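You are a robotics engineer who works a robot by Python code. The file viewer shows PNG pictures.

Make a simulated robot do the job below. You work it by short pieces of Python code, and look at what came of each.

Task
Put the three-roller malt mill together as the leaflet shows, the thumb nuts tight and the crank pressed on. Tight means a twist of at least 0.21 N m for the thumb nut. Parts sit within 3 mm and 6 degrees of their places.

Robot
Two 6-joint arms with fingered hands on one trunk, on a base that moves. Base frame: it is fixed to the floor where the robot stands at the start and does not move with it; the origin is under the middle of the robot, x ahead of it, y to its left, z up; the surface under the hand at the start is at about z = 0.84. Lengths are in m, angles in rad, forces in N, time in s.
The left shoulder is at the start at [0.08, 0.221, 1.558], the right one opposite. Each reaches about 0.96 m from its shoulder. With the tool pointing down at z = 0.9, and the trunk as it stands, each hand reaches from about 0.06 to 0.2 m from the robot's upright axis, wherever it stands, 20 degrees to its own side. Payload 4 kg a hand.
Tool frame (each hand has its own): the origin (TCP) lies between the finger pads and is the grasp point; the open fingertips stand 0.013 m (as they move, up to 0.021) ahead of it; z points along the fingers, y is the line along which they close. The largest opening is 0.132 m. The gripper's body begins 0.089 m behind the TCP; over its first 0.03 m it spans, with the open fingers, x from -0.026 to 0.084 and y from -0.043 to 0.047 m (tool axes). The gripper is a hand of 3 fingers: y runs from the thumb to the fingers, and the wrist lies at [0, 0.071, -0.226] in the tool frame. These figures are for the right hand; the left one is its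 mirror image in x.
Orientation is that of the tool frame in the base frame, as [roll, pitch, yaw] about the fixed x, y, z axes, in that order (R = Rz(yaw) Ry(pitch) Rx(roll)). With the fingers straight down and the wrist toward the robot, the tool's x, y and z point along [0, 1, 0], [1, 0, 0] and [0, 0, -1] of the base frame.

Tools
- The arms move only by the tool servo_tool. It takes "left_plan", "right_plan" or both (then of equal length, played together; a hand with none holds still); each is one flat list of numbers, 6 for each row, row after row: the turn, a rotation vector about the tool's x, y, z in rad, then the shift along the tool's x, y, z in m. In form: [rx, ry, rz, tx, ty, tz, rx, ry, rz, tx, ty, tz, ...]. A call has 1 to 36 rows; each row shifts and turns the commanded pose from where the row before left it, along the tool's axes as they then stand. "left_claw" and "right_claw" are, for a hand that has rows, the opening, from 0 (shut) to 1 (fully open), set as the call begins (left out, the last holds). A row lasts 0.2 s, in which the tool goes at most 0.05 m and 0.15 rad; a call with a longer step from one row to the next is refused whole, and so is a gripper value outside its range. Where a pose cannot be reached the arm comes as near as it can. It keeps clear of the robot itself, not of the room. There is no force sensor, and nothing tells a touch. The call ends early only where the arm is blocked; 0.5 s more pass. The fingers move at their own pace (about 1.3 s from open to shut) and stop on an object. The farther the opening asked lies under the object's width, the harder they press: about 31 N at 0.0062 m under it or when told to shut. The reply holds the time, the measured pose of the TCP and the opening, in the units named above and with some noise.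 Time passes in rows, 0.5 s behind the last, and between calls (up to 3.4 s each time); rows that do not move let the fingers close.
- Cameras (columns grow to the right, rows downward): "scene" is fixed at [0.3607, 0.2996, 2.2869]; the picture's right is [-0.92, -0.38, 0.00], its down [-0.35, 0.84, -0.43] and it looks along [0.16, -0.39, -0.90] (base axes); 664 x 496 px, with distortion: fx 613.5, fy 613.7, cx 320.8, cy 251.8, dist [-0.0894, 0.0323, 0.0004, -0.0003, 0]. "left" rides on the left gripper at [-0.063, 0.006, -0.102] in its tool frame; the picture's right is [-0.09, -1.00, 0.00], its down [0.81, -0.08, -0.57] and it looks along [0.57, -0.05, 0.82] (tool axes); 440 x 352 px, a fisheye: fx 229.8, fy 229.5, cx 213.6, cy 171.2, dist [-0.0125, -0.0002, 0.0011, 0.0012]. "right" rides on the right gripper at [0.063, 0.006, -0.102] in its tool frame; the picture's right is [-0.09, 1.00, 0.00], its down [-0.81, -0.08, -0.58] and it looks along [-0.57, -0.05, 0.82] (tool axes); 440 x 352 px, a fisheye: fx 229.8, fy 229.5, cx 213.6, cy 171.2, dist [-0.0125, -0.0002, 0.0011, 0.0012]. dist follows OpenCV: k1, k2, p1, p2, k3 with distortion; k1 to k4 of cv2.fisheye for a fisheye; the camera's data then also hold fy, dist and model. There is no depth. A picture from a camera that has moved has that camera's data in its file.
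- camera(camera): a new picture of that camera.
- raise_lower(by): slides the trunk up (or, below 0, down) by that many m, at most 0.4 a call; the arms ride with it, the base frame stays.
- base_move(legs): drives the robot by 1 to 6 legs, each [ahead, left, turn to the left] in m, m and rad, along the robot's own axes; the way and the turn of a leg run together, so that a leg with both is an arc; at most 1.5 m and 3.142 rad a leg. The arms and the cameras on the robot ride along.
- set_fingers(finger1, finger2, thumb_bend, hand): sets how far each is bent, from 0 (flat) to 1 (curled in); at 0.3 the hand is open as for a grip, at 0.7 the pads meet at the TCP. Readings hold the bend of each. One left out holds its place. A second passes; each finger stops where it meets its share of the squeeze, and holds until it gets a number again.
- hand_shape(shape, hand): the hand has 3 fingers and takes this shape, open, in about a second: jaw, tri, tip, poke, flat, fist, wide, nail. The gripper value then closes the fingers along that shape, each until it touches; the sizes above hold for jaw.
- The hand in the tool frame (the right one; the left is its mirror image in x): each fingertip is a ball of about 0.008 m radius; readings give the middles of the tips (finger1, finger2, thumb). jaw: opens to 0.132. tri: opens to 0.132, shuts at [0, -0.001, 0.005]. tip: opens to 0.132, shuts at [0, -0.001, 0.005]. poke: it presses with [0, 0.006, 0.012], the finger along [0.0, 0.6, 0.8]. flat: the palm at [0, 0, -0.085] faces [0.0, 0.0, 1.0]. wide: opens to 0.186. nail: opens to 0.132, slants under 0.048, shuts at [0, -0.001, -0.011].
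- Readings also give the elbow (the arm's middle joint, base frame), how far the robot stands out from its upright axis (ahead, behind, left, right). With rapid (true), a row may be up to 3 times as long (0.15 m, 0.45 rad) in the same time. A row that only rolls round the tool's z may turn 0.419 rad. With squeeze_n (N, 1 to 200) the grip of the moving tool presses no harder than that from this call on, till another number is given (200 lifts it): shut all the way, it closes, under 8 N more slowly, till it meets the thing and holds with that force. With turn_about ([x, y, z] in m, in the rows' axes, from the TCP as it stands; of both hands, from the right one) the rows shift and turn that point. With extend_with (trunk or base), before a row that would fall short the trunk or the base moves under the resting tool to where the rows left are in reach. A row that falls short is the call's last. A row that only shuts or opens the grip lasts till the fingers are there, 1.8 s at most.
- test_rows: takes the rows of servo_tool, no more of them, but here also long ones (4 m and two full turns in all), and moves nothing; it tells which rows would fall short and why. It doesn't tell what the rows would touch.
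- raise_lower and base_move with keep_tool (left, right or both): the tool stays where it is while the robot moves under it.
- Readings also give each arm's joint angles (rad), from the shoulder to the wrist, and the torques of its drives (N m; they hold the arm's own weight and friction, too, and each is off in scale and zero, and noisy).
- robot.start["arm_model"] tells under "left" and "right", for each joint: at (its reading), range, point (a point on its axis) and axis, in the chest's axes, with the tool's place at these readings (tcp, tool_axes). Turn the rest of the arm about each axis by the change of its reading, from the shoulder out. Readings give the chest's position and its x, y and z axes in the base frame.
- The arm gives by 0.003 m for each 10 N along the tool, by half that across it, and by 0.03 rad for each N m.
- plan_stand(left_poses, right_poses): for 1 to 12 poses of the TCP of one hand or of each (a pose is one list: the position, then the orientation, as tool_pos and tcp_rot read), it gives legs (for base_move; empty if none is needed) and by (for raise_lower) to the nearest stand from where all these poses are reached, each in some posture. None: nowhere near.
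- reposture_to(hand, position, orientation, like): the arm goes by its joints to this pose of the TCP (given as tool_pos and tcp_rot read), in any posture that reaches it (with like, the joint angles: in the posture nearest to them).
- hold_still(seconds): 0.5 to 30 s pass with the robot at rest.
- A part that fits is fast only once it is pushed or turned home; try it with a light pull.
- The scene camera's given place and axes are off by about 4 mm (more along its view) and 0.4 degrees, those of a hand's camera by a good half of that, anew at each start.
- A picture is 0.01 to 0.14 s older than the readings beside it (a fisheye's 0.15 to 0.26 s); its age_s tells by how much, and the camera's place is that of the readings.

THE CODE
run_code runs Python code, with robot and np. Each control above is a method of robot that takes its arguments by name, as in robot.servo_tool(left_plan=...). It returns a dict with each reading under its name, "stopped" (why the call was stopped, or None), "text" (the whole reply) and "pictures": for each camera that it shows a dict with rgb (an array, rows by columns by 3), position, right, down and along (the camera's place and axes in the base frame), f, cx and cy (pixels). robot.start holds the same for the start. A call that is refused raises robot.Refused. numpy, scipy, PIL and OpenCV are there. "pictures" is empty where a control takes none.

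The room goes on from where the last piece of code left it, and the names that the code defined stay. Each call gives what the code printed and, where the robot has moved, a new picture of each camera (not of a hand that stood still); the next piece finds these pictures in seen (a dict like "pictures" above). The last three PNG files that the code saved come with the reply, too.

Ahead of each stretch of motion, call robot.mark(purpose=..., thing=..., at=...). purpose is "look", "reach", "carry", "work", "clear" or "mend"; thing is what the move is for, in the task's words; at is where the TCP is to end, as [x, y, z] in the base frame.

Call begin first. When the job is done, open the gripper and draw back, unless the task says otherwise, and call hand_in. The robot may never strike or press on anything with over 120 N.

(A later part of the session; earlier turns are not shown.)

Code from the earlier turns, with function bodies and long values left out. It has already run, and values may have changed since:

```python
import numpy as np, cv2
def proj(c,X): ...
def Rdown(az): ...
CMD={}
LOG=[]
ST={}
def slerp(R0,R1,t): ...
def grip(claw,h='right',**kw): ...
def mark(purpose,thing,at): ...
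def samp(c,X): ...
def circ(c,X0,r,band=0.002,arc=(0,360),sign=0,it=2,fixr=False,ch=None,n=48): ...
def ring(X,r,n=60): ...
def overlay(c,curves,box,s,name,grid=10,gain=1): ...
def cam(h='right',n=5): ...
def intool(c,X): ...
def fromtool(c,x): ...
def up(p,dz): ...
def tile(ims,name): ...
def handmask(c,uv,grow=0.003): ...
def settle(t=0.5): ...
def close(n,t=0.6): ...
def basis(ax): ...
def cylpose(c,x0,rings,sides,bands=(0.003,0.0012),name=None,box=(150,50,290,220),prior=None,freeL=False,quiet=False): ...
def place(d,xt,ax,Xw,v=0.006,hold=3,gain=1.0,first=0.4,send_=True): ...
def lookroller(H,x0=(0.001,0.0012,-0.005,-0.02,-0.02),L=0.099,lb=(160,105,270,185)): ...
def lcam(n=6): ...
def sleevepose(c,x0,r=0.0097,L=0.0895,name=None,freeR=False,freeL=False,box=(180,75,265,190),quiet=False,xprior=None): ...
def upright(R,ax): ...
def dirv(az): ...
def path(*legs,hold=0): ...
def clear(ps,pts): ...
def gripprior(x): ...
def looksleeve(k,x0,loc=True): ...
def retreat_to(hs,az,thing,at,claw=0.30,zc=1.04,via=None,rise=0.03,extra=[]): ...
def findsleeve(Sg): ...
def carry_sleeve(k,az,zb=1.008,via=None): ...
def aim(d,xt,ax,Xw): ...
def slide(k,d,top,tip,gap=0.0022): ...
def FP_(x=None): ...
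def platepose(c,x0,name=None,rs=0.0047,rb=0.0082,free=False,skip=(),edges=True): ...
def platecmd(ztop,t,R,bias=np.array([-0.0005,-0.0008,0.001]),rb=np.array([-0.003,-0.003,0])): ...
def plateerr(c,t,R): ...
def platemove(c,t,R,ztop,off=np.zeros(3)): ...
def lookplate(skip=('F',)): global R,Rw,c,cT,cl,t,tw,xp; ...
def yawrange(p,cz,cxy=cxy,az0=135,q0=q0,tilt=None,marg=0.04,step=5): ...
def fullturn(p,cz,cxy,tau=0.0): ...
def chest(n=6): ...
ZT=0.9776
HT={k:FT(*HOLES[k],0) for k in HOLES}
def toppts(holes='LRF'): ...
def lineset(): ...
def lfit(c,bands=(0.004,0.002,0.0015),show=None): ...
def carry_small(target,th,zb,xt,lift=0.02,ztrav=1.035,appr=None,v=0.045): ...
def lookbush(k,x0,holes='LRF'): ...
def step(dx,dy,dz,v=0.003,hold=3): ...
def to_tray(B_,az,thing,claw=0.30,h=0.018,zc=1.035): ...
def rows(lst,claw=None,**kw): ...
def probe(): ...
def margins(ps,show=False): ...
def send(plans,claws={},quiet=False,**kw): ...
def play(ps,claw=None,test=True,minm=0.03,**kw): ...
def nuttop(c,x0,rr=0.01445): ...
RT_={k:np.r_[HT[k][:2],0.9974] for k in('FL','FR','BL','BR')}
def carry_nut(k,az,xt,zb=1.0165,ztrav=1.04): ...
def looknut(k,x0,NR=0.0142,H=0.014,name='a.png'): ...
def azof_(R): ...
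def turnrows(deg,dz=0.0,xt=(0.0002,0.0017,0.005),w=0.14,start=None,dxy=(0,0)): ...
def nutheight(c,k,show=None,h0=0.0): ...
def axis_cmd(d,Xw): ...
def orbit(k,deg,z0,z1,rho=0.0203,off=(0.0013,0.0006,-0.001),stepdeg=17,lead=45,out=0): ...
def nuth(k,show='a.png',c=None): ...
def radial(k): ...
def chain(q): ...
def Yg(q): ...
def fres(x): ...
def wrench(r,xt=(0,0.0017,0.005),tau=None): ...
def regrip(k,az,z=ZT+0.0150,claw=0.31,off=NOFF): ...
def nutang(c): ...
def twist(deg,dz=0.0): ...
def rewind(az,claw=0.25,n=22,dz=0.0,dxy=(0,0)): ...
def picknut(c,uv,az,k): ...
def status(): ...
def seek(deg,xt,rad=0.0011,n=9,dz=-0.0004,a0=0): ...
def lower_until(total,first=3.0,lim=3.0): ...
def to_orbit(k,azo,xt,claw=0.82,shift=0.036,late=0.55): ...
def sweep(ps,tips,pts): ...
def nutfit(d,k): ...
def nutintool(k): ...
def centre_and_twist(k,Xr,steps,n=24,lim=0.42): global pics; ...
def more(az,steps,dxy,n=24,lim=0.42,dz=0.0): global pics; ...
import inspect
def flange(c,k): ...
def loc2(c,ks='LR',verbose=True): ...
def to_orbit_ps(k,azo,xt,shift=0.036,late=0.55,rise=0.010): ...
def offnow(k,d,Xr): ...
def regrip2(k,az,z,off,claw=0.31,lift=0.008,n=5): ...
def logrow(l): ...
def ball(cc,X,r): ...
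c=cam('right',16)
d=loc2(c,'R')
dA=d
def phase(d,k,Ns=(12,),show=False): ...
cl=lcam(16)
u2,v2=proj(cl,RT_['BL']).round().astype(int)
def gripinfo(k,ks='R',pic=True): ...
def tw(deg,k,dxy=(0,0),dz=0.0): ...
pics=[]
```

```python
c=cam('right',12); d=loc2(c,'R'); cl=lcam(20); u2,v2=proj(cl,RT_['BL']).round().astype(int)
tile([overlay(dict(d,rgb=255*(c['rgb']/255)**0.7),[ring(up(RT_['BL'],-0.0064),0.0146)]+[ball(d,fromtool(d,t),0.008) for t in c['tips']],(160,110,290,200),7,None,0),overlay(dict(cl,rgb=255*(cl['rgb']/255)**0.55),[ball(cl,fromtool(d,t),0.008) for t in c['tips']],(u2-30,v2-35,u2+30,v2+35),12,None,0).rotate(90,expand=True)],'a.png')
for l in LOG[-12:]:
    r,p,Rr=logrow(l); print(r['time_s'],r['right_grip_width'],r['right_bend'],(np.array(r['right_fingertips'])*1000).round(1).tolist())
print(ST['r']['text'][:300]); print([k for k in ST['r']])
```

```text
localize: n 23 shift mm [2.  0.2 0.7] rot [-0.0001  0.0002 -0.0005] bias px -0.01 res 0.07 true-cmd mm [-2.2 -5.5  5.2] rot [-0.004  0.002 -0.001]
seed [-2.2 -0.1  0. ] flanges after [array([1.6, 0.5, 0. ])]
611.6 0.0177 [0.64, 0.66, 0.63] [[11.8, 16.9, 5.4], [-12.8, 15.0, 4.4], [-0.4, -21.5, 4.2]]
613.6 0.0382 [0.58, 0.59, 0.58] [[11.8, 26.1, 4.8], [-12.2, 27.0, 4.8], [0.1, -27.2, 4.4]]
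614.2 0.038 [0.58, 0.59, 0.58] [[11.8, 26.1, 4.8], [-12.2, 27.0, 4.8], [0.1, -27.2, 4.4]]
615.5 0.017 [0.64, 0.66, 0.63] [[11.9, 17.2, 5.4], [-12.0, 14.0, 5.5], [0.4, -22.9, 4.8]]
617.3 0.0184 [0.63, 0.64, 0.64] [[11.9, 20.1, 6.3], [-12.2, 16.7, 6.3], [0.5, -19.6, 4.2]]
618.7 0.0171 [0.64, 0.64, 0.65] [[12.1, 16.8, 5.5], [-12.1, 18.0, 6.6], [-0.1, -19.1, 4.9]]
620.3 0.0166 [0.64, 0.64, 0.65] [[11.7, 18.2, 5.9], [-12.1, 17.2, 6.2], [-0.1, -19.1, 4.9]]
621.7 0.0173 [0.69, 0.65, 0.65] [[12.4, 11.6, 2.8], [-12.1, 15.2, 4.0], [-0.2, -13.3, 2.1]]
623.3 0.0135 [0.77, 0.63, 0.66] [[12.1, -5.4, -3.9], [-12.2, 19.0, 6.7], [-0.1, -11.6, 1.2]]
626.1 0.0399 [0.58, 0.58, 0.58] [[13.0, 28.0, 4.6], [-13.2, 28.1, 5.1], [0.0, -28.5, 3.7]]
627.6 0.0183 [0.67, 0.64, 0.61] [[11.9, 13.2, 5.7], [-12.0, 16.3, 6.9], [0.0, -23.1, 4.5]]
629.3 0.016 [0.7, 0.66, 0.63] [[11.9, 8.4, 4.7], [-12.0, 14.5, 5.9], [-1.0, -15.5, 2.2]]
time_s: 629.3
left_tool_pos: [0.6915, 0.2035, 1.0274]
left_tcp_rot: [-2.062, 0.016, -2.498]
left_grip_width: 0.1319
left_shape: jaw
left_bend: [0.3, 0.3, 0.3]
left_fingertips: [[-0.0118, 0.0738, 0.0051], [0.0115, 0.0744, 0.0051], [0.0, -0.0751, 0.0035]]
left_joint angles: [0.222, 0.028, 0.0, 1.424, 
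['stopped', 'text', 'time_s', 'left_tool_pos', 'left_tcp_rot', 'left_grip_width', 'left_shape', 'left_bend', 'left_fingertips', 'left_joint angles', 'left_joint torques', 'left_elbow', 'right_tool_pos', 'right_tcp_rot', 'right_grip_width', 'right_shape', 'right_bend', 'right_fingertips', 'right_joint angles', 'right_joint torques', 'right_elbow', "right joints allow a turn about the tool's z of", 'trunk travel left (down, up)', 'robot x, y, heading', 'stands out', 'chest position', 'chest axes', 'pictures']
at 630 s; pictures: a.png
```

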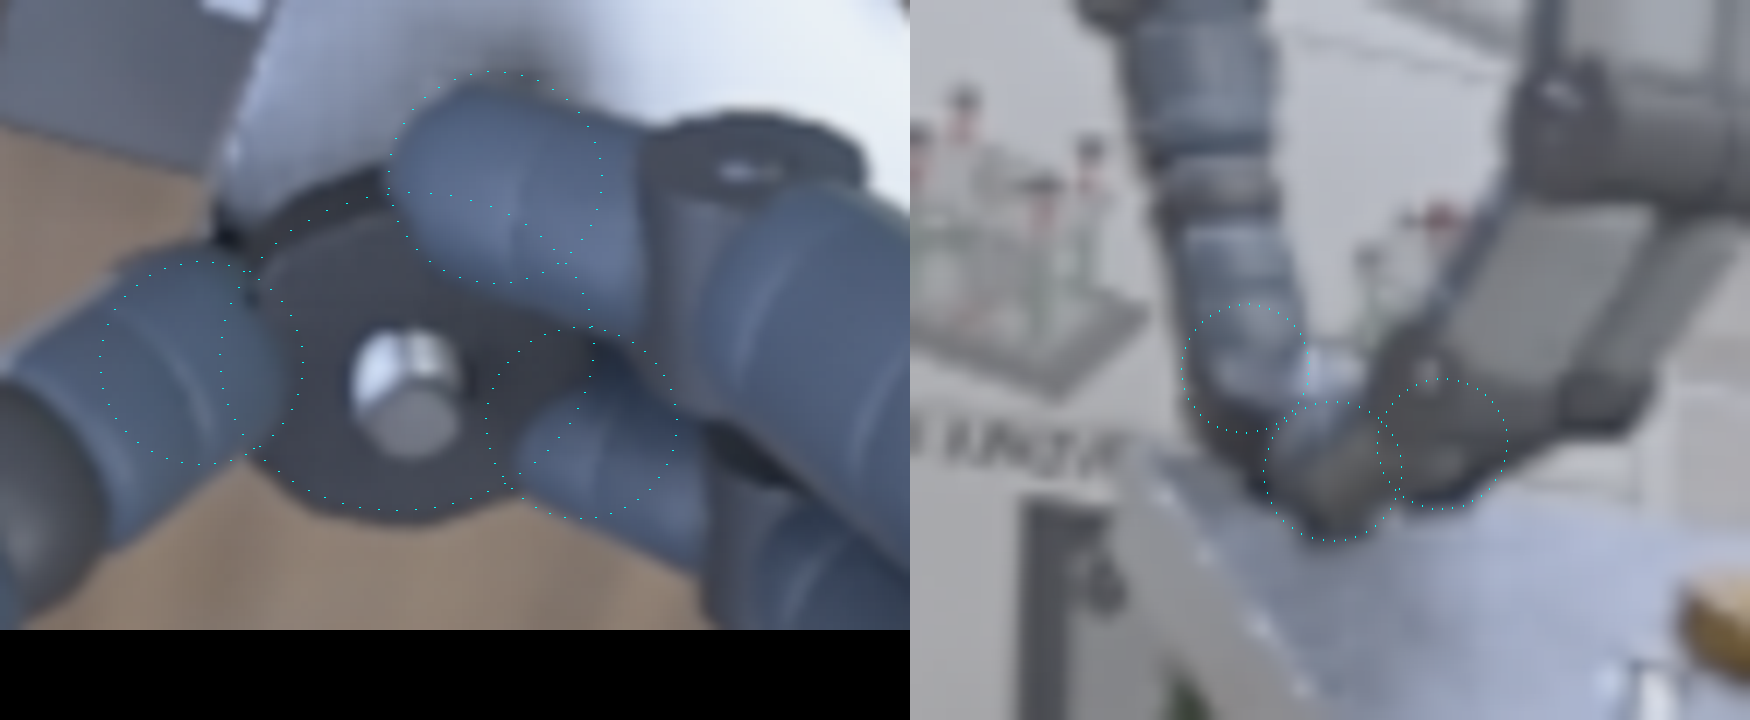

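```python
for i,l in enumerate(LOG):
    r,p,Rr=logrow(l); t=np.array(r['right_fingertips'])
    if i>180 and p[2]<0.9995 and p[0]>0.6 and abs(t[2,1])<0.035:
        k=min(RT_,key=lambda k:np.linalg.norm((RT_[k]-p)[:2])); n=Rr.T@(up(RT_[k],-0.0064)+[0.0016,0.0012,-0.0005]-p)
        W=wrench(r)[0]; F=Rr.T@W[:3]
        print(i,k,'%.1f'%r['time_s'],'az %.0f'%azof_(Rr),'nut',(n*1000).round(1),'w',r['right_grip_width'],'y',(t[:,1]*1000).round(1),'dist',(np.linalg.norm(t[:,:2]-n[:2],axis=1)*1000).round(1),'below top',((t[:,2]-n[2])*1000).round(1),'Ftool',F.round(1),'Mz %.2f'%W[5])
```

```text
y [ 15.   19.  -16.7] dist [20.  20.3 18. ] below top [4.  5.3 1.9] Ftool [-7.2  1.  -0.1] Mz -0.22
191 FR 455.8 az 127 nut [-5.1  2.2  0.6] w 0.0219 y [ 13.7  19.9 -16.7] dist [19.9 18.7 19.5] below top [3.6 4.7 1.5] Ftool [-10.2   1.2   0. ] Mz -0.49
192 FR 457.3 az 126 nut [-0.2  0.7  1.8] w 0.0421 y [ 29.9  28.2 -30.2] dist [31.8 29.9 30.9] below top [2.9 4.  1.4] Ftool [-0.2 -0.8  2.3] Mz -0.01
200 BR 477.2 az 170 nut [2.8 1.6 5.4] w 0.0221 y [ 20.   16.2 -19.2] dist [20.2 20.2 21. ] below top [-1.4 -0.5 -2.4] Ftool [ 2.1 -2.2  2.7] Mz -0.01
201 BR 480.3 az 86 nut [2.6 1.  5.2] w 0.0222 y [ 19.6  15.  -18.9] dist [21.2 20.1 20.2] below top [-1.2  0.4 -1. ] Ftool [0.  0.  3.6] Mz -0.11
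206 BR 503.2 az 170 nut [-1.5  3.2  3.9] w 0.037 y [ 25.   25.1 -23.5] dist [25.6 24.4 26.7] below top [ 0.   0.1 -1.3] Ftool [ 0.1  0.7 -0.7] Mz 0.01
207 BR 504.1 az 170 nut [ 0.7 -0.3  1. ] w 0.0408 y [ 28.5  28.  -28.8] dist [30.8 30.7 28.6] below top [3.7 4.  3.3] Ftool [-0.8 -0.4  2.1] Mz 0.14
208 BR 505.4 az 170 nut [ 1.  -0.4  0.6] w 0.0313 y [ 22.7  19.1 -25.9] dist [25.5 23.8 25.5] below top [4.  3.6 3.5] Ftool [-0.2 -1.5  2.5] Mz 0.06
209 BR 507.9 az 136 nut [-2.3  0.9  0.4] w 0.0249 y [ 17.   15.3 -17.1] dist [21.3 17.7 18.2] below top [3.6 3.2 1.8] Ftool [-6.4  1.4 -0.5] Mz -0.06
210 BR 509.3 az 110 nut [-2.9  0.1  1. ] w 0.0246 y [ 15.8  15.3 -18.2] dist [21.6 18.  18.6] below top [2.7 2.6 1.3] Ftool [-5.9  1.5  2.5] Mz -0.14
211 BR 510.8 az 84 nut [-3.   0.5 -0. ] w 0.0242 y [ 15.8  15.3 -18.2] dist [21.4 17.6 19. ] below top [3.7 3.6 2.3] Ftool [-2.2  3.   2.1] Mz -0.11
212 BR 514.5 az 168 nut [ 0.3 -0.1  1.4] w 0.033 y [ 24.1  23.  -23.9] dist [26.9 26.2 23.8] below top [3.8 3.3 2.3] Ftool [-0.1 -0.8  4.5] Mz 0.14
213 BR 515.5 az 168 nut [0.4 0.1 1.1] w 0.023 y [ 18.   18.8 -18.5] dist [21.2 22.7 18.6] below top [3.  4.3 1.8] Ftool [ 0.1 -0.4  4.1] Mz 0.10
214 BR 517.9 az 138 nut [-0.1  0.5  0.8] w 0.0229 y [ 18.   16.9 -18.5] dist [21.2 20.6 19. ] below top [3.3 4.4 2.1] Ftool [-0.7 -0.9  2.4] Mz -0.05
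215 BR 519.4 az 112 nut [-0.1  0.6  2. ] w 0.0229 y [ 17.3  16.9 -18.5] dist [20.7 20.5 19.1] below top [3.6 3.2 0.9] Ftool [1.9 1.4 2.6] Mz -0.19
216 BR 520.9 az 86 nut [-0.3  1.   0.7] w 0.0228 y [ 17.3  16.9 -18.5] dist [20.5 20.1 19.5] below top [4.9 4.5 2.2] Ftool [ 2.8 -0.8  3.2] Mz -0.17
217 BR 524.6 az 168 nut [0.  0.1 2. ] w 0.0308 y [ 22.6  22.  -23.4] dist [25.6 25.1 23.5] below top [3.2 2.1 1.1] Ftool [ 0.4 -0.5  2.5] Mz 0.08
218 BR 525.6 az 168 nut [-0.   0.3  1.7] w 0.0249 y [ 20.3  18.2 -18.7] dist [23.6 21.3 19. ] below top [4.  2.4 1.4] Ftool [-0.2 -0.7  2.6] Mz -0.11
219 BR 527.7 az 144 nut [-0.7  0.7  1.1] w 0.0242 y [ 17.7  17.4 -18.7] dist [21.1 20.2 19.4] below top [3.2 2.9 2. ] Ftool [-1.1  1.2  0.1] Mz -0.12
220 BR 528.9 az 124 nut [-2.5  1.3  0.7] w 0.0245 y [ 17.7  17.4 -18.7] dist [21.8 18.7 20.2] below top [3.6 3.3 2.4] Ftool [-1.3  2.6 -1.6] Mz -0.19
221 BR 530.2 az 104 nut [-2.2  1.8  0.7] w 0.0246 y [ 17.7  17.4 -18.7] dist [21.2 18.5 20.7] below top [3.6 3.3 2.4] Ftool [-1.8  2.  -1.1] Mz -0.31
222 BR 531.5 az 87 nut [-1.4  0.2  1.2] w 0.0243 y [ 17.7  17.4 -18.7] dist [22.  20.3 19. ] below top [3.1 2.8 1.9] Ftool [-1.3  0.4  1.5] Mz -0.35
223 BR 534.4 az 140 nut [-1.3  0.4  2.1] w 0.0326 y [ 24.3  24.5 -24.8] dist [27.2 26.4 25.3] below top [2.5 3.1 2.2] Ftool [ 0.7 -0.6  1.2] Mz 0.09
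224 BR 535.8 az 140 nut [-0.4  0.   1.3] w 0.0221 y [ 17.1  17.7 -19.3] dist [21.5 21.1 19.3] below top [3.7 3.8 1.2] Ftool [-0.7  1.5  1.5] Mz -0.09
225 BR 537.6 az 121 nut [-3.7  0.3  1.6] w 0.0217 y [ 15.2  19.  -19.3] dist [21.7 20.3 19.9] below top [3.1 2.8 0.9] Ftool [-2.3  1.4  2.8] Mz -0.32
226 BR 538.9 az 105 nut [-6.1  1.2  1.2] w 0.0216 y [ 14.4  19.  -19.3] dist [23.1 18.7 21.4] below top [2.7 3.2 1.3] Ftool [-6.9  0.5  3.5] Mz -0.50
227 BR 540.2 az 89 nut [-7.1  2.1  2.2] w 0.0211 y [ 10.5  20.5 -17.9] dist [21.9 19.  20.9] below top [1.9 3.  0.6] Ftool [-13.4   0.6   2.9] Mz -0.41
228 BR 541.6 az 88 nut [-0.5  0.7  2. ] w 0.0402 y [ 28.5  27.9 -29. ] dist [30.3 29.6 29.7] below top [3.3 2.9 1.6] Ftool [ 0.4 -1.   2.8] Mz -0.03
236 BL 561.2 az 175 nut [2.5 1.3 8.1] w 0.0226 y [ 20.3  15.1 -18. ] dist [21.3 20.1 19.5] below top [-4.3 -2.9 -4.4] Ftool [ 1.9 -0.1  0.4] Mz 0.04
237 BL 564.7 az 87 nut [2.3 1.9 7.8] w 0.0229 y [ 20.3  14.7 -19.3] dist [21.  18.9 21.3] below top [-4.  -3.7 -5.1] Ftool [-0.3  1.6  4.1] Mz -0.09
242 BL 587.6 az 178 nut [-1.5  2.3  3.3] w 0.0398 y [ 26.7  26.5 -27.7] dist [28.1 26.3 30. ] below top [1.4 2.1 0.3] Ftool [-0.  -0.3  0.3] Mz -0.08
243 BL 588.5 az 178 nut [1.1 0.9 1.1] w 0.0405 y [ 28.6  29.1 -29.9] dist [29.9 31.  30.8] below top [5.1 4.8 3.4] Ftool [-0.  -0.5  0.7] Mz -0.05
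244 BL 590.5 az 178 nut [1.2 0.6 0.6] w 0.0211 y [ 18.6  16.  -19.3] dist [20.6 20.4 20. ] below top [3.7 4.  2.6] Ftool [ 0.1 -0.3 -3.6] Mz 0.03
245 BL 593.3 az 143 nut [0.  0.  2.6] w 0.0197 y [ 15.5  13.5 -17. ] dist [19.6 18.1 17. ] below top [2.4 0.6 0.3] Ftool [ 1.6  1.8 -0.6] Mz -0.11
246 BL 595.0 az 113 nut [1.2 0.3 1.8] w 0.02 y [ 15.5  13.5 -17. ] dist [18.6 18.8 17.4] below top [3.2 1.4 1.1] Ftool [ 2.7  2.9 -2. ] Mz -0.14
247 BL 596.7 az 85 nut [ 2.  -0.1  1.8] w 0.0203 y [ 15.5  13.5 -17. ] dist [18.5 19.6 17. ] below top [3.2 1.4 1.1] Ftool [ 3.2  3.6 -1.4] Mz -0.27
248 BL 600.8 az 160 nut [ 1.6 -1.   1.3] w 0.0345 y [ 24.4  24.9 -25.3] dist [27.3 29.  24.4] below top [3.3 3.5 2.9] Ftool [ 0.3 -0.1  0.7] Mz -0.07
249 BL 602.2 az 160 nut [ 3.  -1.3  2.1] w 0.0169 y [ 17.5  12.4 -20.4] dist [20.8 20.  19.4] below top [4.  3.8 2.1] Ftool [ 1.8 -0.8  4.9] Mz 0.05
250 BL 604.7 az 135 nut [-0.9  5.2  8.8] w 0.0124 y [18.1 -6.1 -9.3] dist [18.5 16.1 14.5] below top [ -0.7 -11.9 -10.3] Ftool [-4.1 10.6 13.8] Mz 0.05
251 BL 606.3 az 116 nut [-2.5  6.6  7.2] w 0.0131 y [ 18.1  -6.1 -10. ] dist [18.8 16.1 16.8] below top [  0.9 -10.3  -9.4] Ftool [-4.9 13.6 15.7] Mz -0.49
252 BL 609.1 az 160 nut [-0.5  0.8  2.5] w 0.0436 y [ 30.6  29.6 -30.6] dist [32.3 31.2 31.4] below top [2.8 2.3 1.7] Ftool [-0.2 -0.3  0. ] Mz -0.05
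253 BL 610.0 az 160 nut [2.  0.9 0.9] w 0.0437 y [ 30.6  29.6 -30.6] dist [31.3 32.1 31.6] below top [4.4 3.9 3.3] Ftool [-0.7 -0.7  2.5] Mz 0.04
254 BL 611.6 az 160 nut [2.  0.6 0.9] w 0.0177 y [ 16.9  15.  -21.5] dist [19.  20.7 22.2] below top [4.5 3.5 3.3] Ftool [-2.2 -1.8  4.5] Mz -0.06
255 BL 613.6 az 160 nut [-0.4  2.5  0.9] w 0.0382 y [ 26.1  27.  -27.2] dist [26.6 27.2 29.7] below top [3.9 3.9 3.5] Ftool [-0.1  0.3  0.7] Mz -0.01
256 BL 614.2 az 160 nut [0.  0.9 1.2] w 0.038 y [ 26.1  27.  -27.2] dist [27.8 28.8 28.1] below top [3.6 3.6 3.2] Ftool [-0.4  0.2  1. ] Mz -0.04
257 BL 615.5 az 160 nut [ 1.8 -1.8  3.1] w 0.017 y [ 17.2  14.  -22.9] dist [21.5 21.  21.2] below top [2.3 2.4 1.7] Ftool [ 3.4 -3.   5.1] Mz 0.10
258 BL 617.3 az 160 nut [ 1.9 -0.5  3.3] w 0.0184 y [ 20.1  16.7 -19.6] dist [22.9 22.2 19.2] below top [3.  3.  0.9] Ftool [4.7 0.3 4.3] Mz -0.18
259 BL 618.7 az 145 nut [-1.1 -0.5  2. ] w 0.0171 y [ 16.8  18.  -19.1] dist [21.8 21.5 18.6] below top [3.5 4.6 2.9] Ftool [1.  0.2 2.6] Mz -0.17
260 BL 620.3 az 130 nut [-2.5  0.1  3. ] w 0.0166 y [ 18.2  17.2 -19.1] dist [23.  19.6 19.4] below top [2.9 3.2 1.9] Ftool [-1.9  0.1  3.5] Mz 0.22
261 BL 621.7 az 130 nut [-3.6  2.   0.8] w 0.0173 y [ 11.6  15.2 -13.3] dist [18.7 15.7 15.7] below top [2.  3.2 1.3] Ftool [-4.5  3.6  2.6] Mz -0.07
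262 BL 623.3 az 122 nut [-3.6  5.6  2.6] w 0.0135 y [ -5.4  19.  -11.6] dist [19.2 15.9 17.6] below top [-6.5  4.1 -1.4] Ftool [-4.8  9.6  3.8] Mz 0.11
263 BL 626.1 az 165 nut [-1.3  2.   1. ] w 0.0399 y [ 28.   28.1 -28.5] dist [29.7 28.7 30.5] below top [3.6 4.1 2.7] Ftool [ 0.4  0.3 -0.6] Mz 0.07
264 BL 627.6 az 165 nut [-3.4 -0.8  2.9] w 0.0183 y [ 13.2  16.3 -23.1] dist [20.7 19.1 22.6] below top [2.8 4.  1.6] Ftool [-3.2 -2.4  2.3] Mz 0.05
265 BL 629.3 az 153 nut [-3.5  0.1  0.3] w 0.016 y [  8.4  14.5 -15.5] dist [17.5 16.7 15.8] below top [4.4 5.6 1.9] Ftool [-8.  -1.6  2. ] Mz -0.01
at 630 s; pictures: none, as the robot has not moved
```

```python
mark('mend','thumb nut',up(HT['BL'],0.015))
p,Rc=CMD['right']; pe=p+Rc@np.array([-0.0012,0.0,0]); pe[2]=p[2]+0.0012
r=play([(pe,Rc)]*4,0.27,squeeze_n=12,quiet=True,test=False); status(); pics=[]; gripinfo('BL'); tile(pics,'a.png')
```

```text
az 153 tcp z 0.9922 err [-0.9 -1.9  3.6] lag -0.17 wrench [ 0.27  0.13 -0.57  0.06  0.05  0.08]
   phase 26.8 amp 0.12 phase-az 18.0 nut in tool [1.8 0.  2.3] tip y [ 26.4  26.4 -26.7] tip h [np.float64(12.0), np.float64(11.4), np.float64(10.7)]
at 631 s; pictures: scene, right, a.png
```

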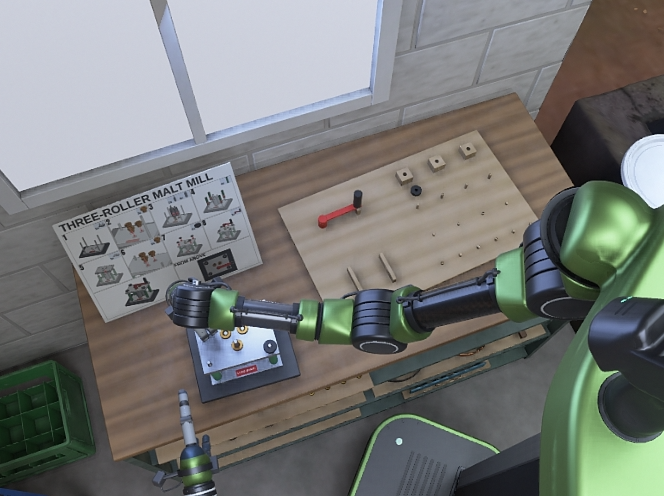

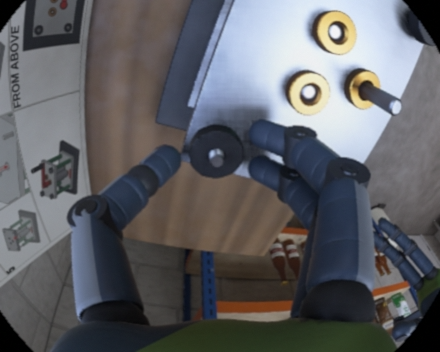

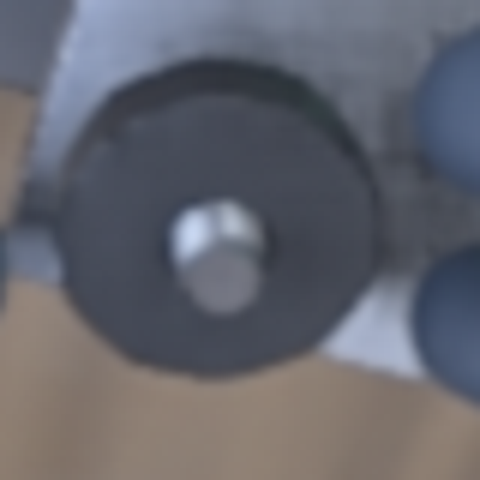

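```python
p,Rc=CMD['right']; pe=p+Rc@np.array([0.0012,-0.0011,0]); pe[2]=p[2]
play([(pe,Rc)]*2,quiet=True,test=False); pics=[]; gripinfo('BL')
r=grip(0.0,squeeze_n=12,quiet=True); print(r['right_grip_width'],r['right_bend'],r['right_fingertips']); r=settle(0.6); print(r['right_grip_width'],r['right_bend'],r['right_fingertips']); status(); gripinfo('BL'); tile(pics,'a.png')
```

```text
phase 25.1 amp 0.15 phase-az 16.3 nut in tool [0.7 0.4 2.3] tip y [ 26.4  26.4 -26.7] tip h [np.float64(12.0), np.float64(11.3), np.float64(10.7)]
0.0212 [0.65, 0.66, 0.64] [[0.0113, 0.0173, 0.0048], [-0.0113, 0.0151, 0.0039], [-0.0003, -0.0159, 0.003]]
0.0212 [0.65, 0.66, 0.64] [[0.0113, 0.0173, 0.0048], [-0.0113, 0.0151, 0.0039], [-0.0003, -0.0159, 0.003]]
az 153 tcp z 0.9928 err [ 0.8 -2.1  4.2] lag -0.17 wrench [-1.93 -0.67 -0.53  0.03  0.01  0.04]
   phase 23.6 amp 0.12 phase-az 14.8 nut in tool [-0.2  1.9  2.3] tip y [ 17.3  15.1 -15.9] tip h [np.float64(11.7), np.float64(12.5), np.float64(11.7)]
at 634 s; pictures: scene, right, a.png
```

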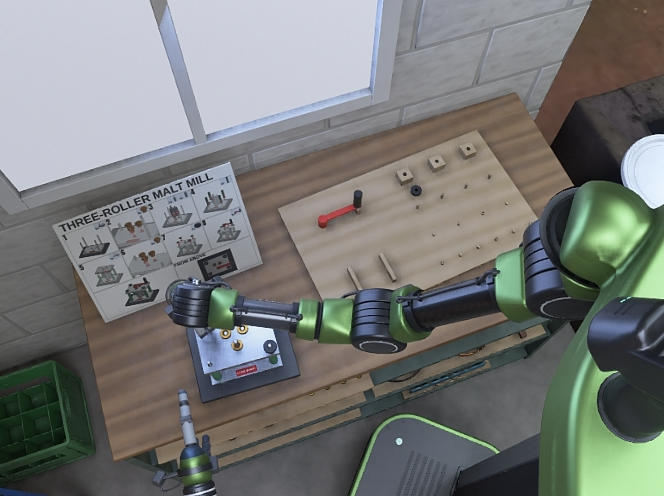

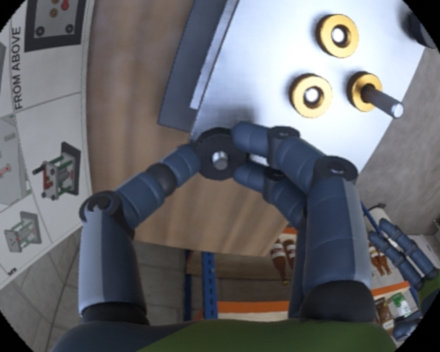

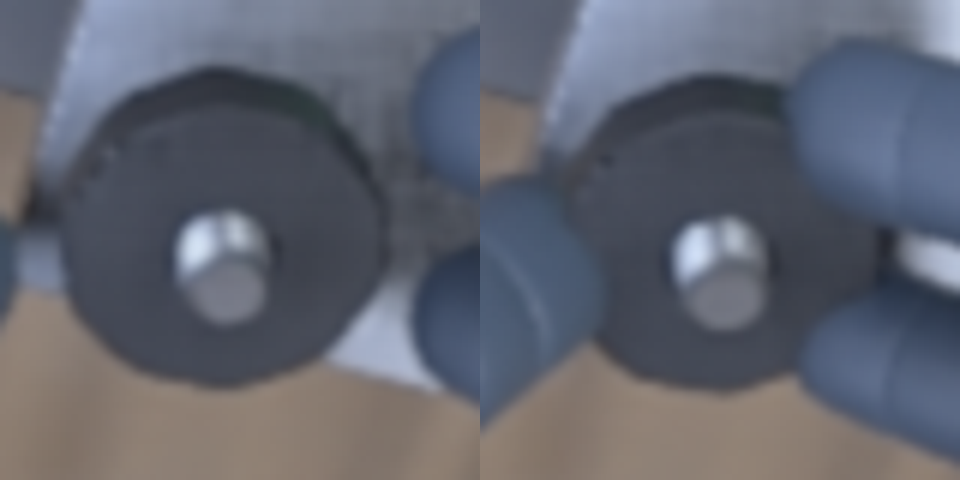

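```python
mark('work','thumb nut',up(HT['BL'],0.015))
pics=[]
for s_ in (10,10):
    W,ph=tw(s_,'BL',dz=-0.0005); t=np.array(ST['r']['right_fingertips'])
    if W[5]<-0.45 or abs(t[:,1]).min()<0.011: break
tile(pics,'a.png')
```

```text
az 143 tcp z 0.9927 err [ 1.  -2.1  4.6] lag 0.38 wrench [-1.87  0.5   0.19 -0.1   0.01 -0.24]
   phase 19.7 amp 0.22 phase-az 20.4 nut in tool [-0.   1.9  2.4] tip y [ 15.8  14.9 -15.9] tip h [np.float64(13.0), np.float64(12.5), np.float64(11.8)]
az 133 tcp z 0.9915 err [-1.2 -3.3  3.9] lag 0.29 wrench [-1.16  3.44 -0.89 -0.03  0.01 -0.2 ]
   phase 28.4 amp 0.11 phase-az 3.2 nut in tool [-0.7  1.9  1.2] tip y [ 14.8  16.1 -17.3] tip h [np.float64(11.4), np.float64(11.1), np.float64(10.9)]
at 636 s; pictures: scene, right, a.png
```

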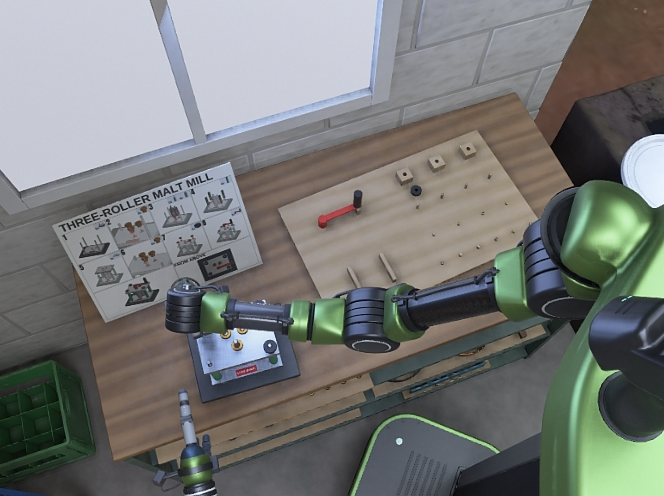

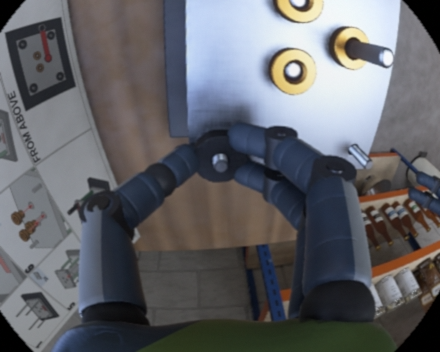

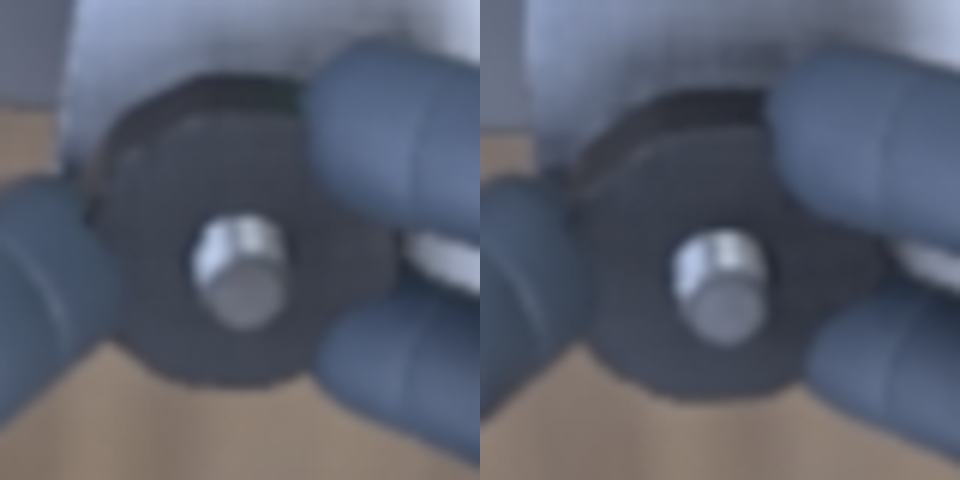

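```python
p,Rc=CMD['right']; pe=p+Rc@np.array([-0.0008,0.0004,0]); pe[2]=p[2]-0.0006
r=play([(pe,Rc)]*3,0.0,squeeze_n=18,quiet=True,test=False); status(); pics=[]; gripinfo('BL'); print(r['right_grip_width'])
t=np.array(ST['r']['right_fingertips'])
if abs(t[:,1]).min()>0.011: W,ph=tw(12,'BL')
tile(pics,'a.png')
```

```text
az 133 tcp z 0.9913 err [-1.4 -4.1  4.3] lag 0.06 wrench [ 1.17  4.02 -1.46  0.07  0.05 -0.16]
   phase 28.7 amp 0.19 phase-az 3.6 nut in tool [-0.9  1.8  1. ] tip y [ 13.2  16.1 -16.5] tip h [np.float64(11.2), np.float64(10.9), np.float64(11.3)]
0.0197
az 121 tcp z 0.9908 err [-3.2 -5.7  3.8] lag 0.66 wrench [ 3.48  5.36 -1.44 -0.02 -0.   -0.35]
   phase 19.7 amp 0.24 phase-az 6.1 nut in tool [-1.9  1.8  0.3] tip y [ 13.8  16.3 -16.5] tip h [np.float64(11.7), np.float64(9.6), np.float64(10.6)]
at 637 s; pictures: scene, right, a.png
```

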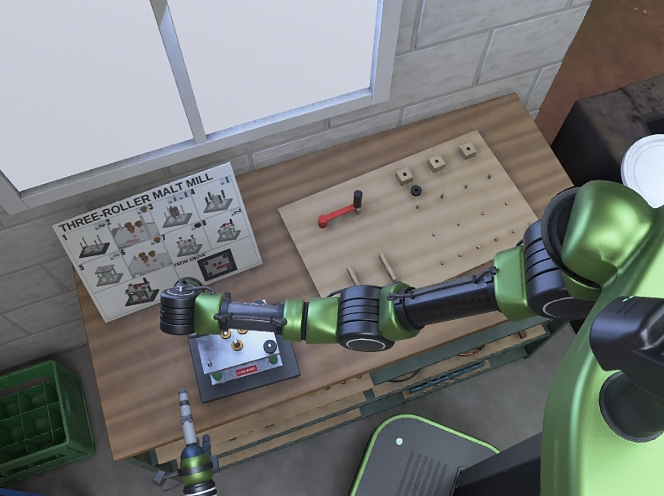

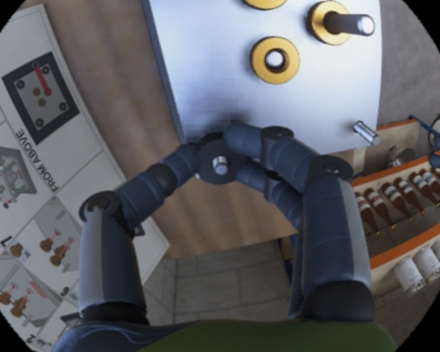

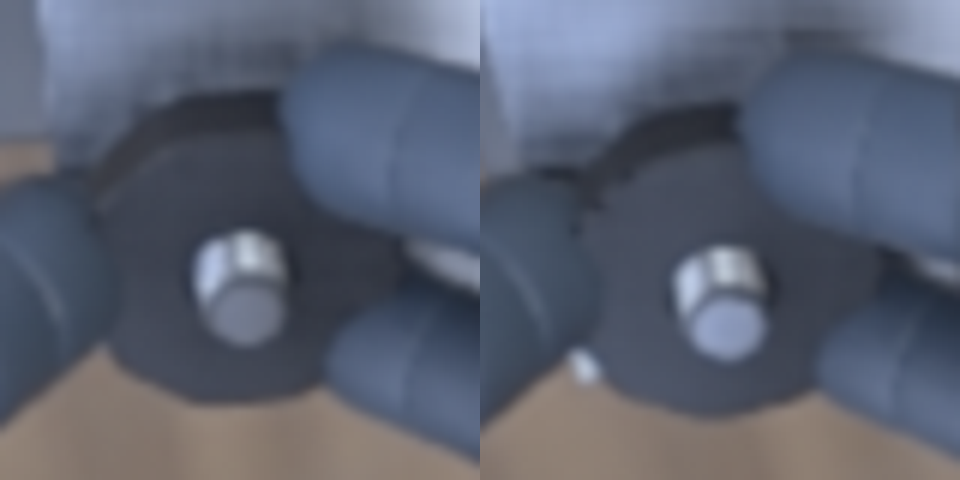

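```python
p,Rc=CMD['right']; dxy=(Rc@np.array([-0.0012,0.0003,0]))[:2]
ps=turnrows(11,0.0,xt=(0.0,0.0010,0.005),w=0.10,dxy=dxy)
r=send({'right':ps+[ps[-1]]},{'right':0.0},quiet=True,squeeze_n=21); W=status(); pics=[]; gripinfo('BL'); tile(pics,'a.png')
```

```text
az 110 tcp z 0.9922 err [ 1.1 -2.4  5.2] lag 0.26 wrench [-3.33  2.6   0.6  -0.01  0.01 -0.04]
   phase 24.0 amp 0.12 phase-az 21.8 nut in tool [1.8 1.3 1.6] tip y [ 15.9  10.1 -15.8] tip h [np.float64(11.2), np.float64(12.5), np.float64(11.9)]
at 638 s; pictures: scene, right, a.png
```

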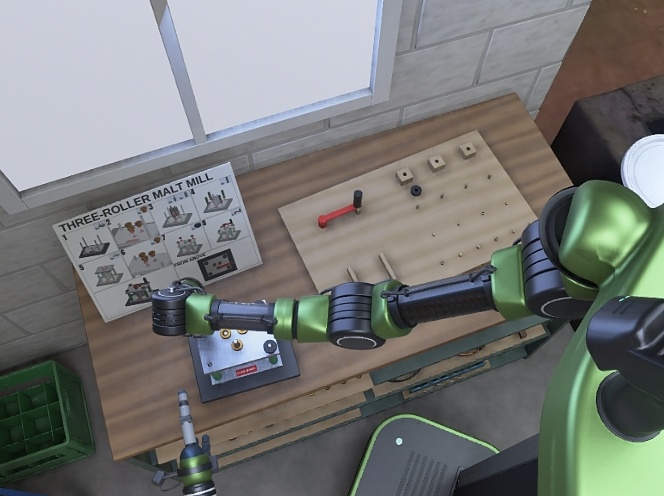

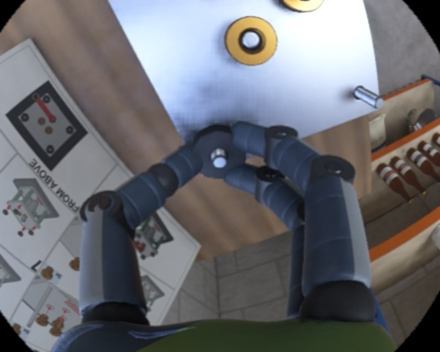

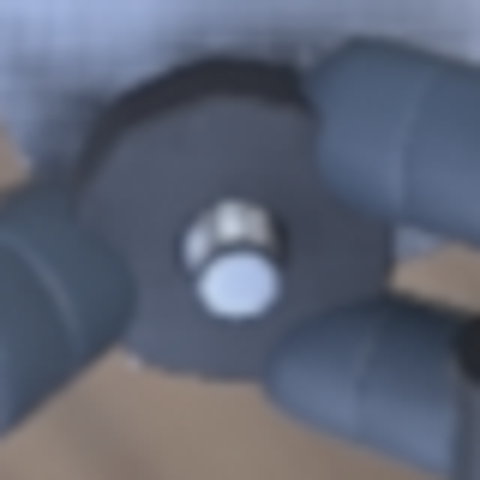

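```python
mark('clear','thumb nut',up(HT['BL'],0.04))
r=grip(0.30,squeeze_n=14,quiet=True); status(); pics=[]; gripinfo('BL')
c=cam('right',12); d=loc2(c,'L'); print(nutfit(d,'BL')[:2]); tile(pics,'a.png')
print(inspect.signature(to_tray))
```

```text
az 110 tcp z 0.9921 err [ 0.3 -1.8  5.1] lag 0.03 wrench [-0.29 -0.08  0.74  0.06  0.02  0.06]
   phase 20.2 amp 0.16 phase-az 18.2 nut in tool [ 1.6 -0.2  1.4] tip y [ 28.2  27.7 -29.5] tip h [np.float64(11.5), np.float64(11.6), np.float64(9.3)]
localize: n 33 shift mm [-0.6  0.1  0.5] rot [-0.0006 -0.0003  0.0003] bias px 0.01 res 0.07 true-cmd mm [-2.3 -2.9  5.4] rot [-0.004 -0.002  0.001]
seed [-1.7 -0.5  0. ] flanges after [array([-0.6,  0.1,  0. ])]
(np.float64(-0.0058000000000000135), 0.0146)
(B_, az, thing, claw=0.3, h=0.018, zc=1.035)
at 640 s; pictures: scene, right, a.png
```

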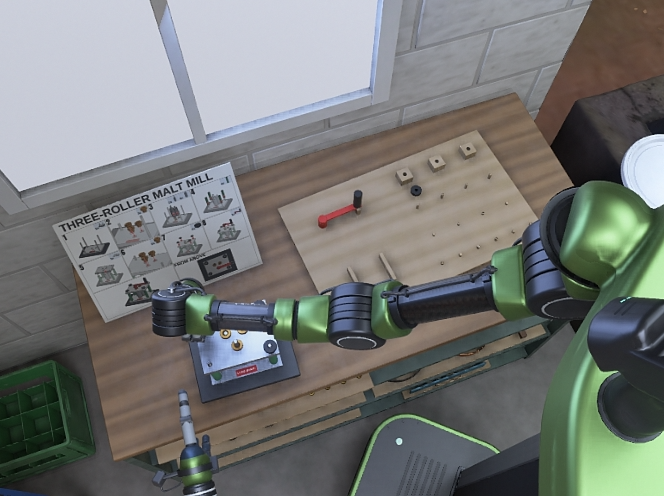

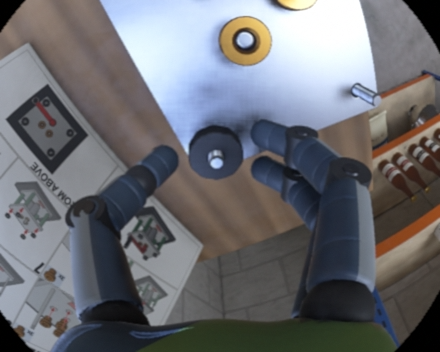

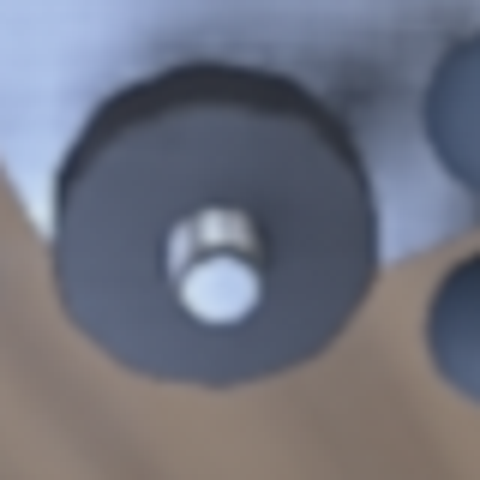

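```python
print('earlier view',nutfit(dA,'BL')[:2])
s=seen['scene'] if 'scene' in seen else None
cs=robot.camera(camera='scene')['pictures']['scene']
from PIL import Image
Image.fromarray(cs['rgb'][120:320,270:540]).resize((1350,1000),Image.BICUBIC).save('a.png')
print(CMD['right'][0],azof_(CMD['right'][1]))
```

```text
earlier view (np.float64(-0.0063000000000000105), 0.0146)
[0.7864 0.0079 0.987 ] 110.0
at 640 s; pictures: a.png
```

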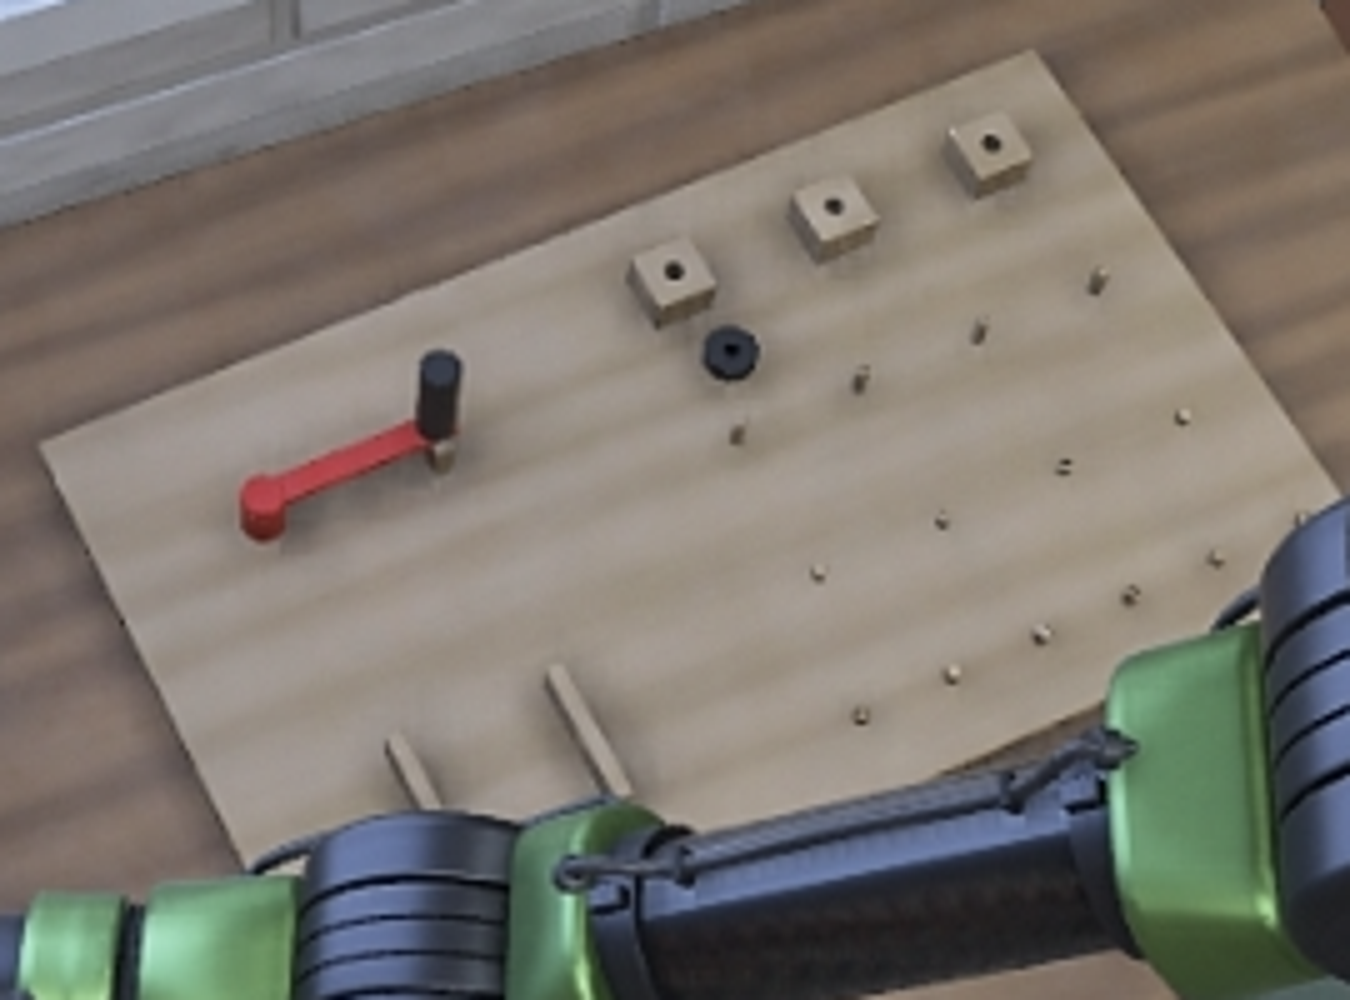

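```python
B4=np.array([0.4545,-0.577,0.869])
ps=to_tray(B4,66,'thumb nut',h=0.017); print(len(ps),margins(ps))
r=play(ps,0.33,squeeze_n=14); status()
c=cam('right',8); u,v=proj(c,B4); print(u,v)
overlay(dict(c,rgb=255*(c['rgb']/255)**0.8),[ring(B4,0.0146)],(140,60,300,200),6,'a.png')
```

```text
25 0.22496694874210044
t645.6 right [ 0.4533 -0.5797  0.8898] err mm [-0.2 -2.7  4.8] rot [-0.     0.001  0.   ] w 0.0437 q [0.89, 0.302, 0.0, 1.204, -0.656, -1.22, -1.904] stopped None
az 66 tcp z 0.8898 err [-0.2 -2.7  4.8] lag 0.02 wrench [-0.04 -0.63 -0.09  0.01  0.03 -0.06]
221.07650529385364 142.62103754228355
at 646 s; pictures: scene, right, a.png
```

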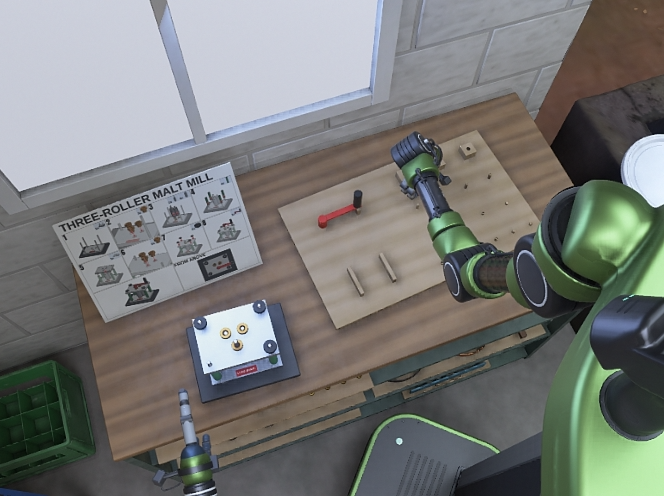

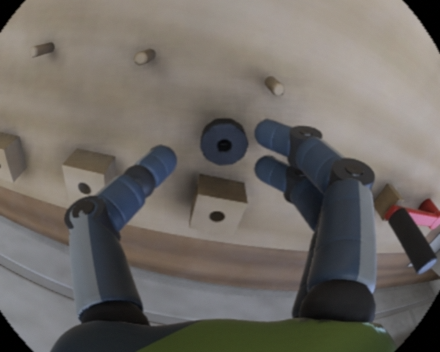

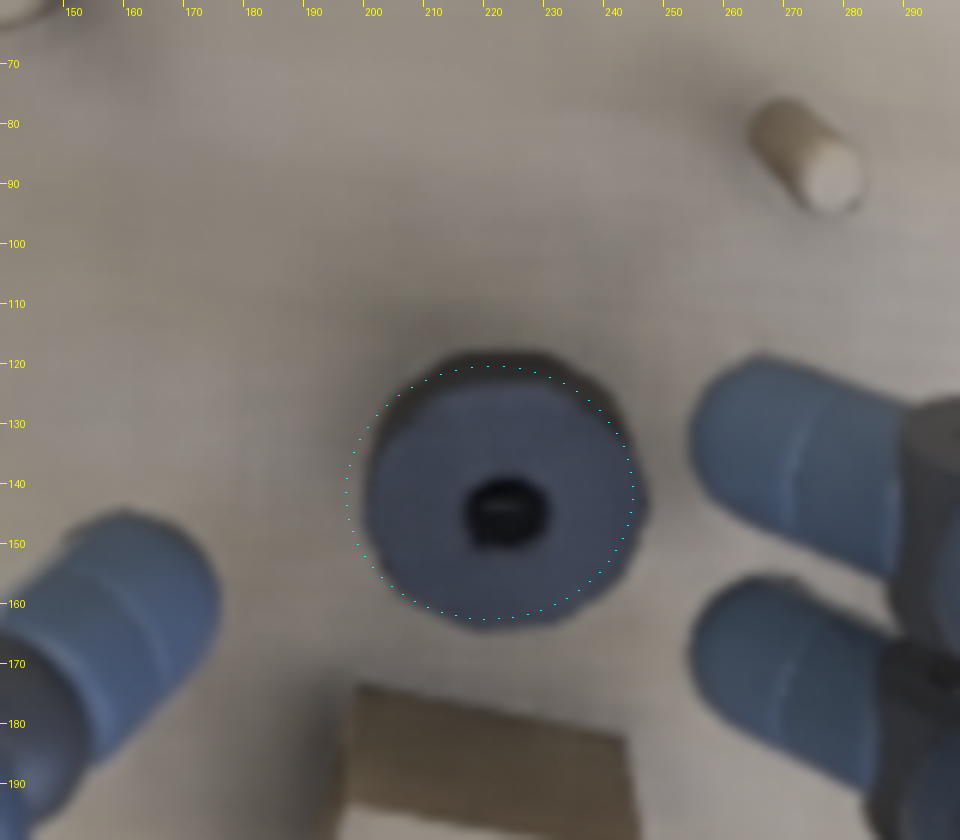

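```python
def carry_nut(k,az,xt,zb=1.0145,ztrav=1.036,tc=np.array([-0.0018,-0.0030,0.0])):
    p0,Rc=CMD['right']; Rr=Rdown(az); ph=np.r_[RT_[k][:2],zb]-Rr@np.array(xt)-tc
    u=(ph-p0)*[1,1,0]; L=np.linalg.norm(u); u/=L
    W=[(up(p0,0.07),None),(np.r_[(p0+u*L*0.3)[:2],ztrav-0.025],slerp(Rc,Rr,0.25)),(np.r_[(p0+u*L*0.65)[:2],ztrav],slerp(Rc,Rr,0.7)),(np.r_[(ph-u*0.012)[:2],ztrav],Rr),(up(ph,0.008),Rr)]
    return path(([(up(p0,0.014),None)],0.008,0),(W,0.045,0.012),([(ph,Rr)],0.008,0),hold=3)
xn,ps=picknut(c,(223.8,145),155,'FL'); status()
```

```text
[ 0.4569 -0.5763  0.869 ] 0.004348475157214481 [ 0.4567 -0.5764  0.869 ] 0.014404508081408337
[ 0.0036  0.0019 -0.0183]
t647.1 right [ 0.4576 -0.5773  0.8711] err mm [ 0.5 -2.2  4.4] rot [-0.     0.001  0.   ] w 0.0437 q [0.881, 0.316, 0.0, 1.133, -0.672, -1.18, -1.857] stopped None
w 0.0219 [[0.0117, 0.0198, 0.0054], [-0.0121, 0.019, 0.0051], [0.0, -0.019, 0.0041]]
in hand [0.0014 0.002  0.0005] 0.004340637359333133 [ 0.2 -0.   0.3 -0.   0.  -0.1]
30 0.41161191867798985
az 66 tcp z 0.8710 err [ 0.4 -2.3  4.3] lag 0.02 wrench [ 0.19 -0.02  0.28 -0.03  0.03 -0.05]
at 649 s; pictures: scene, right, a.png
```

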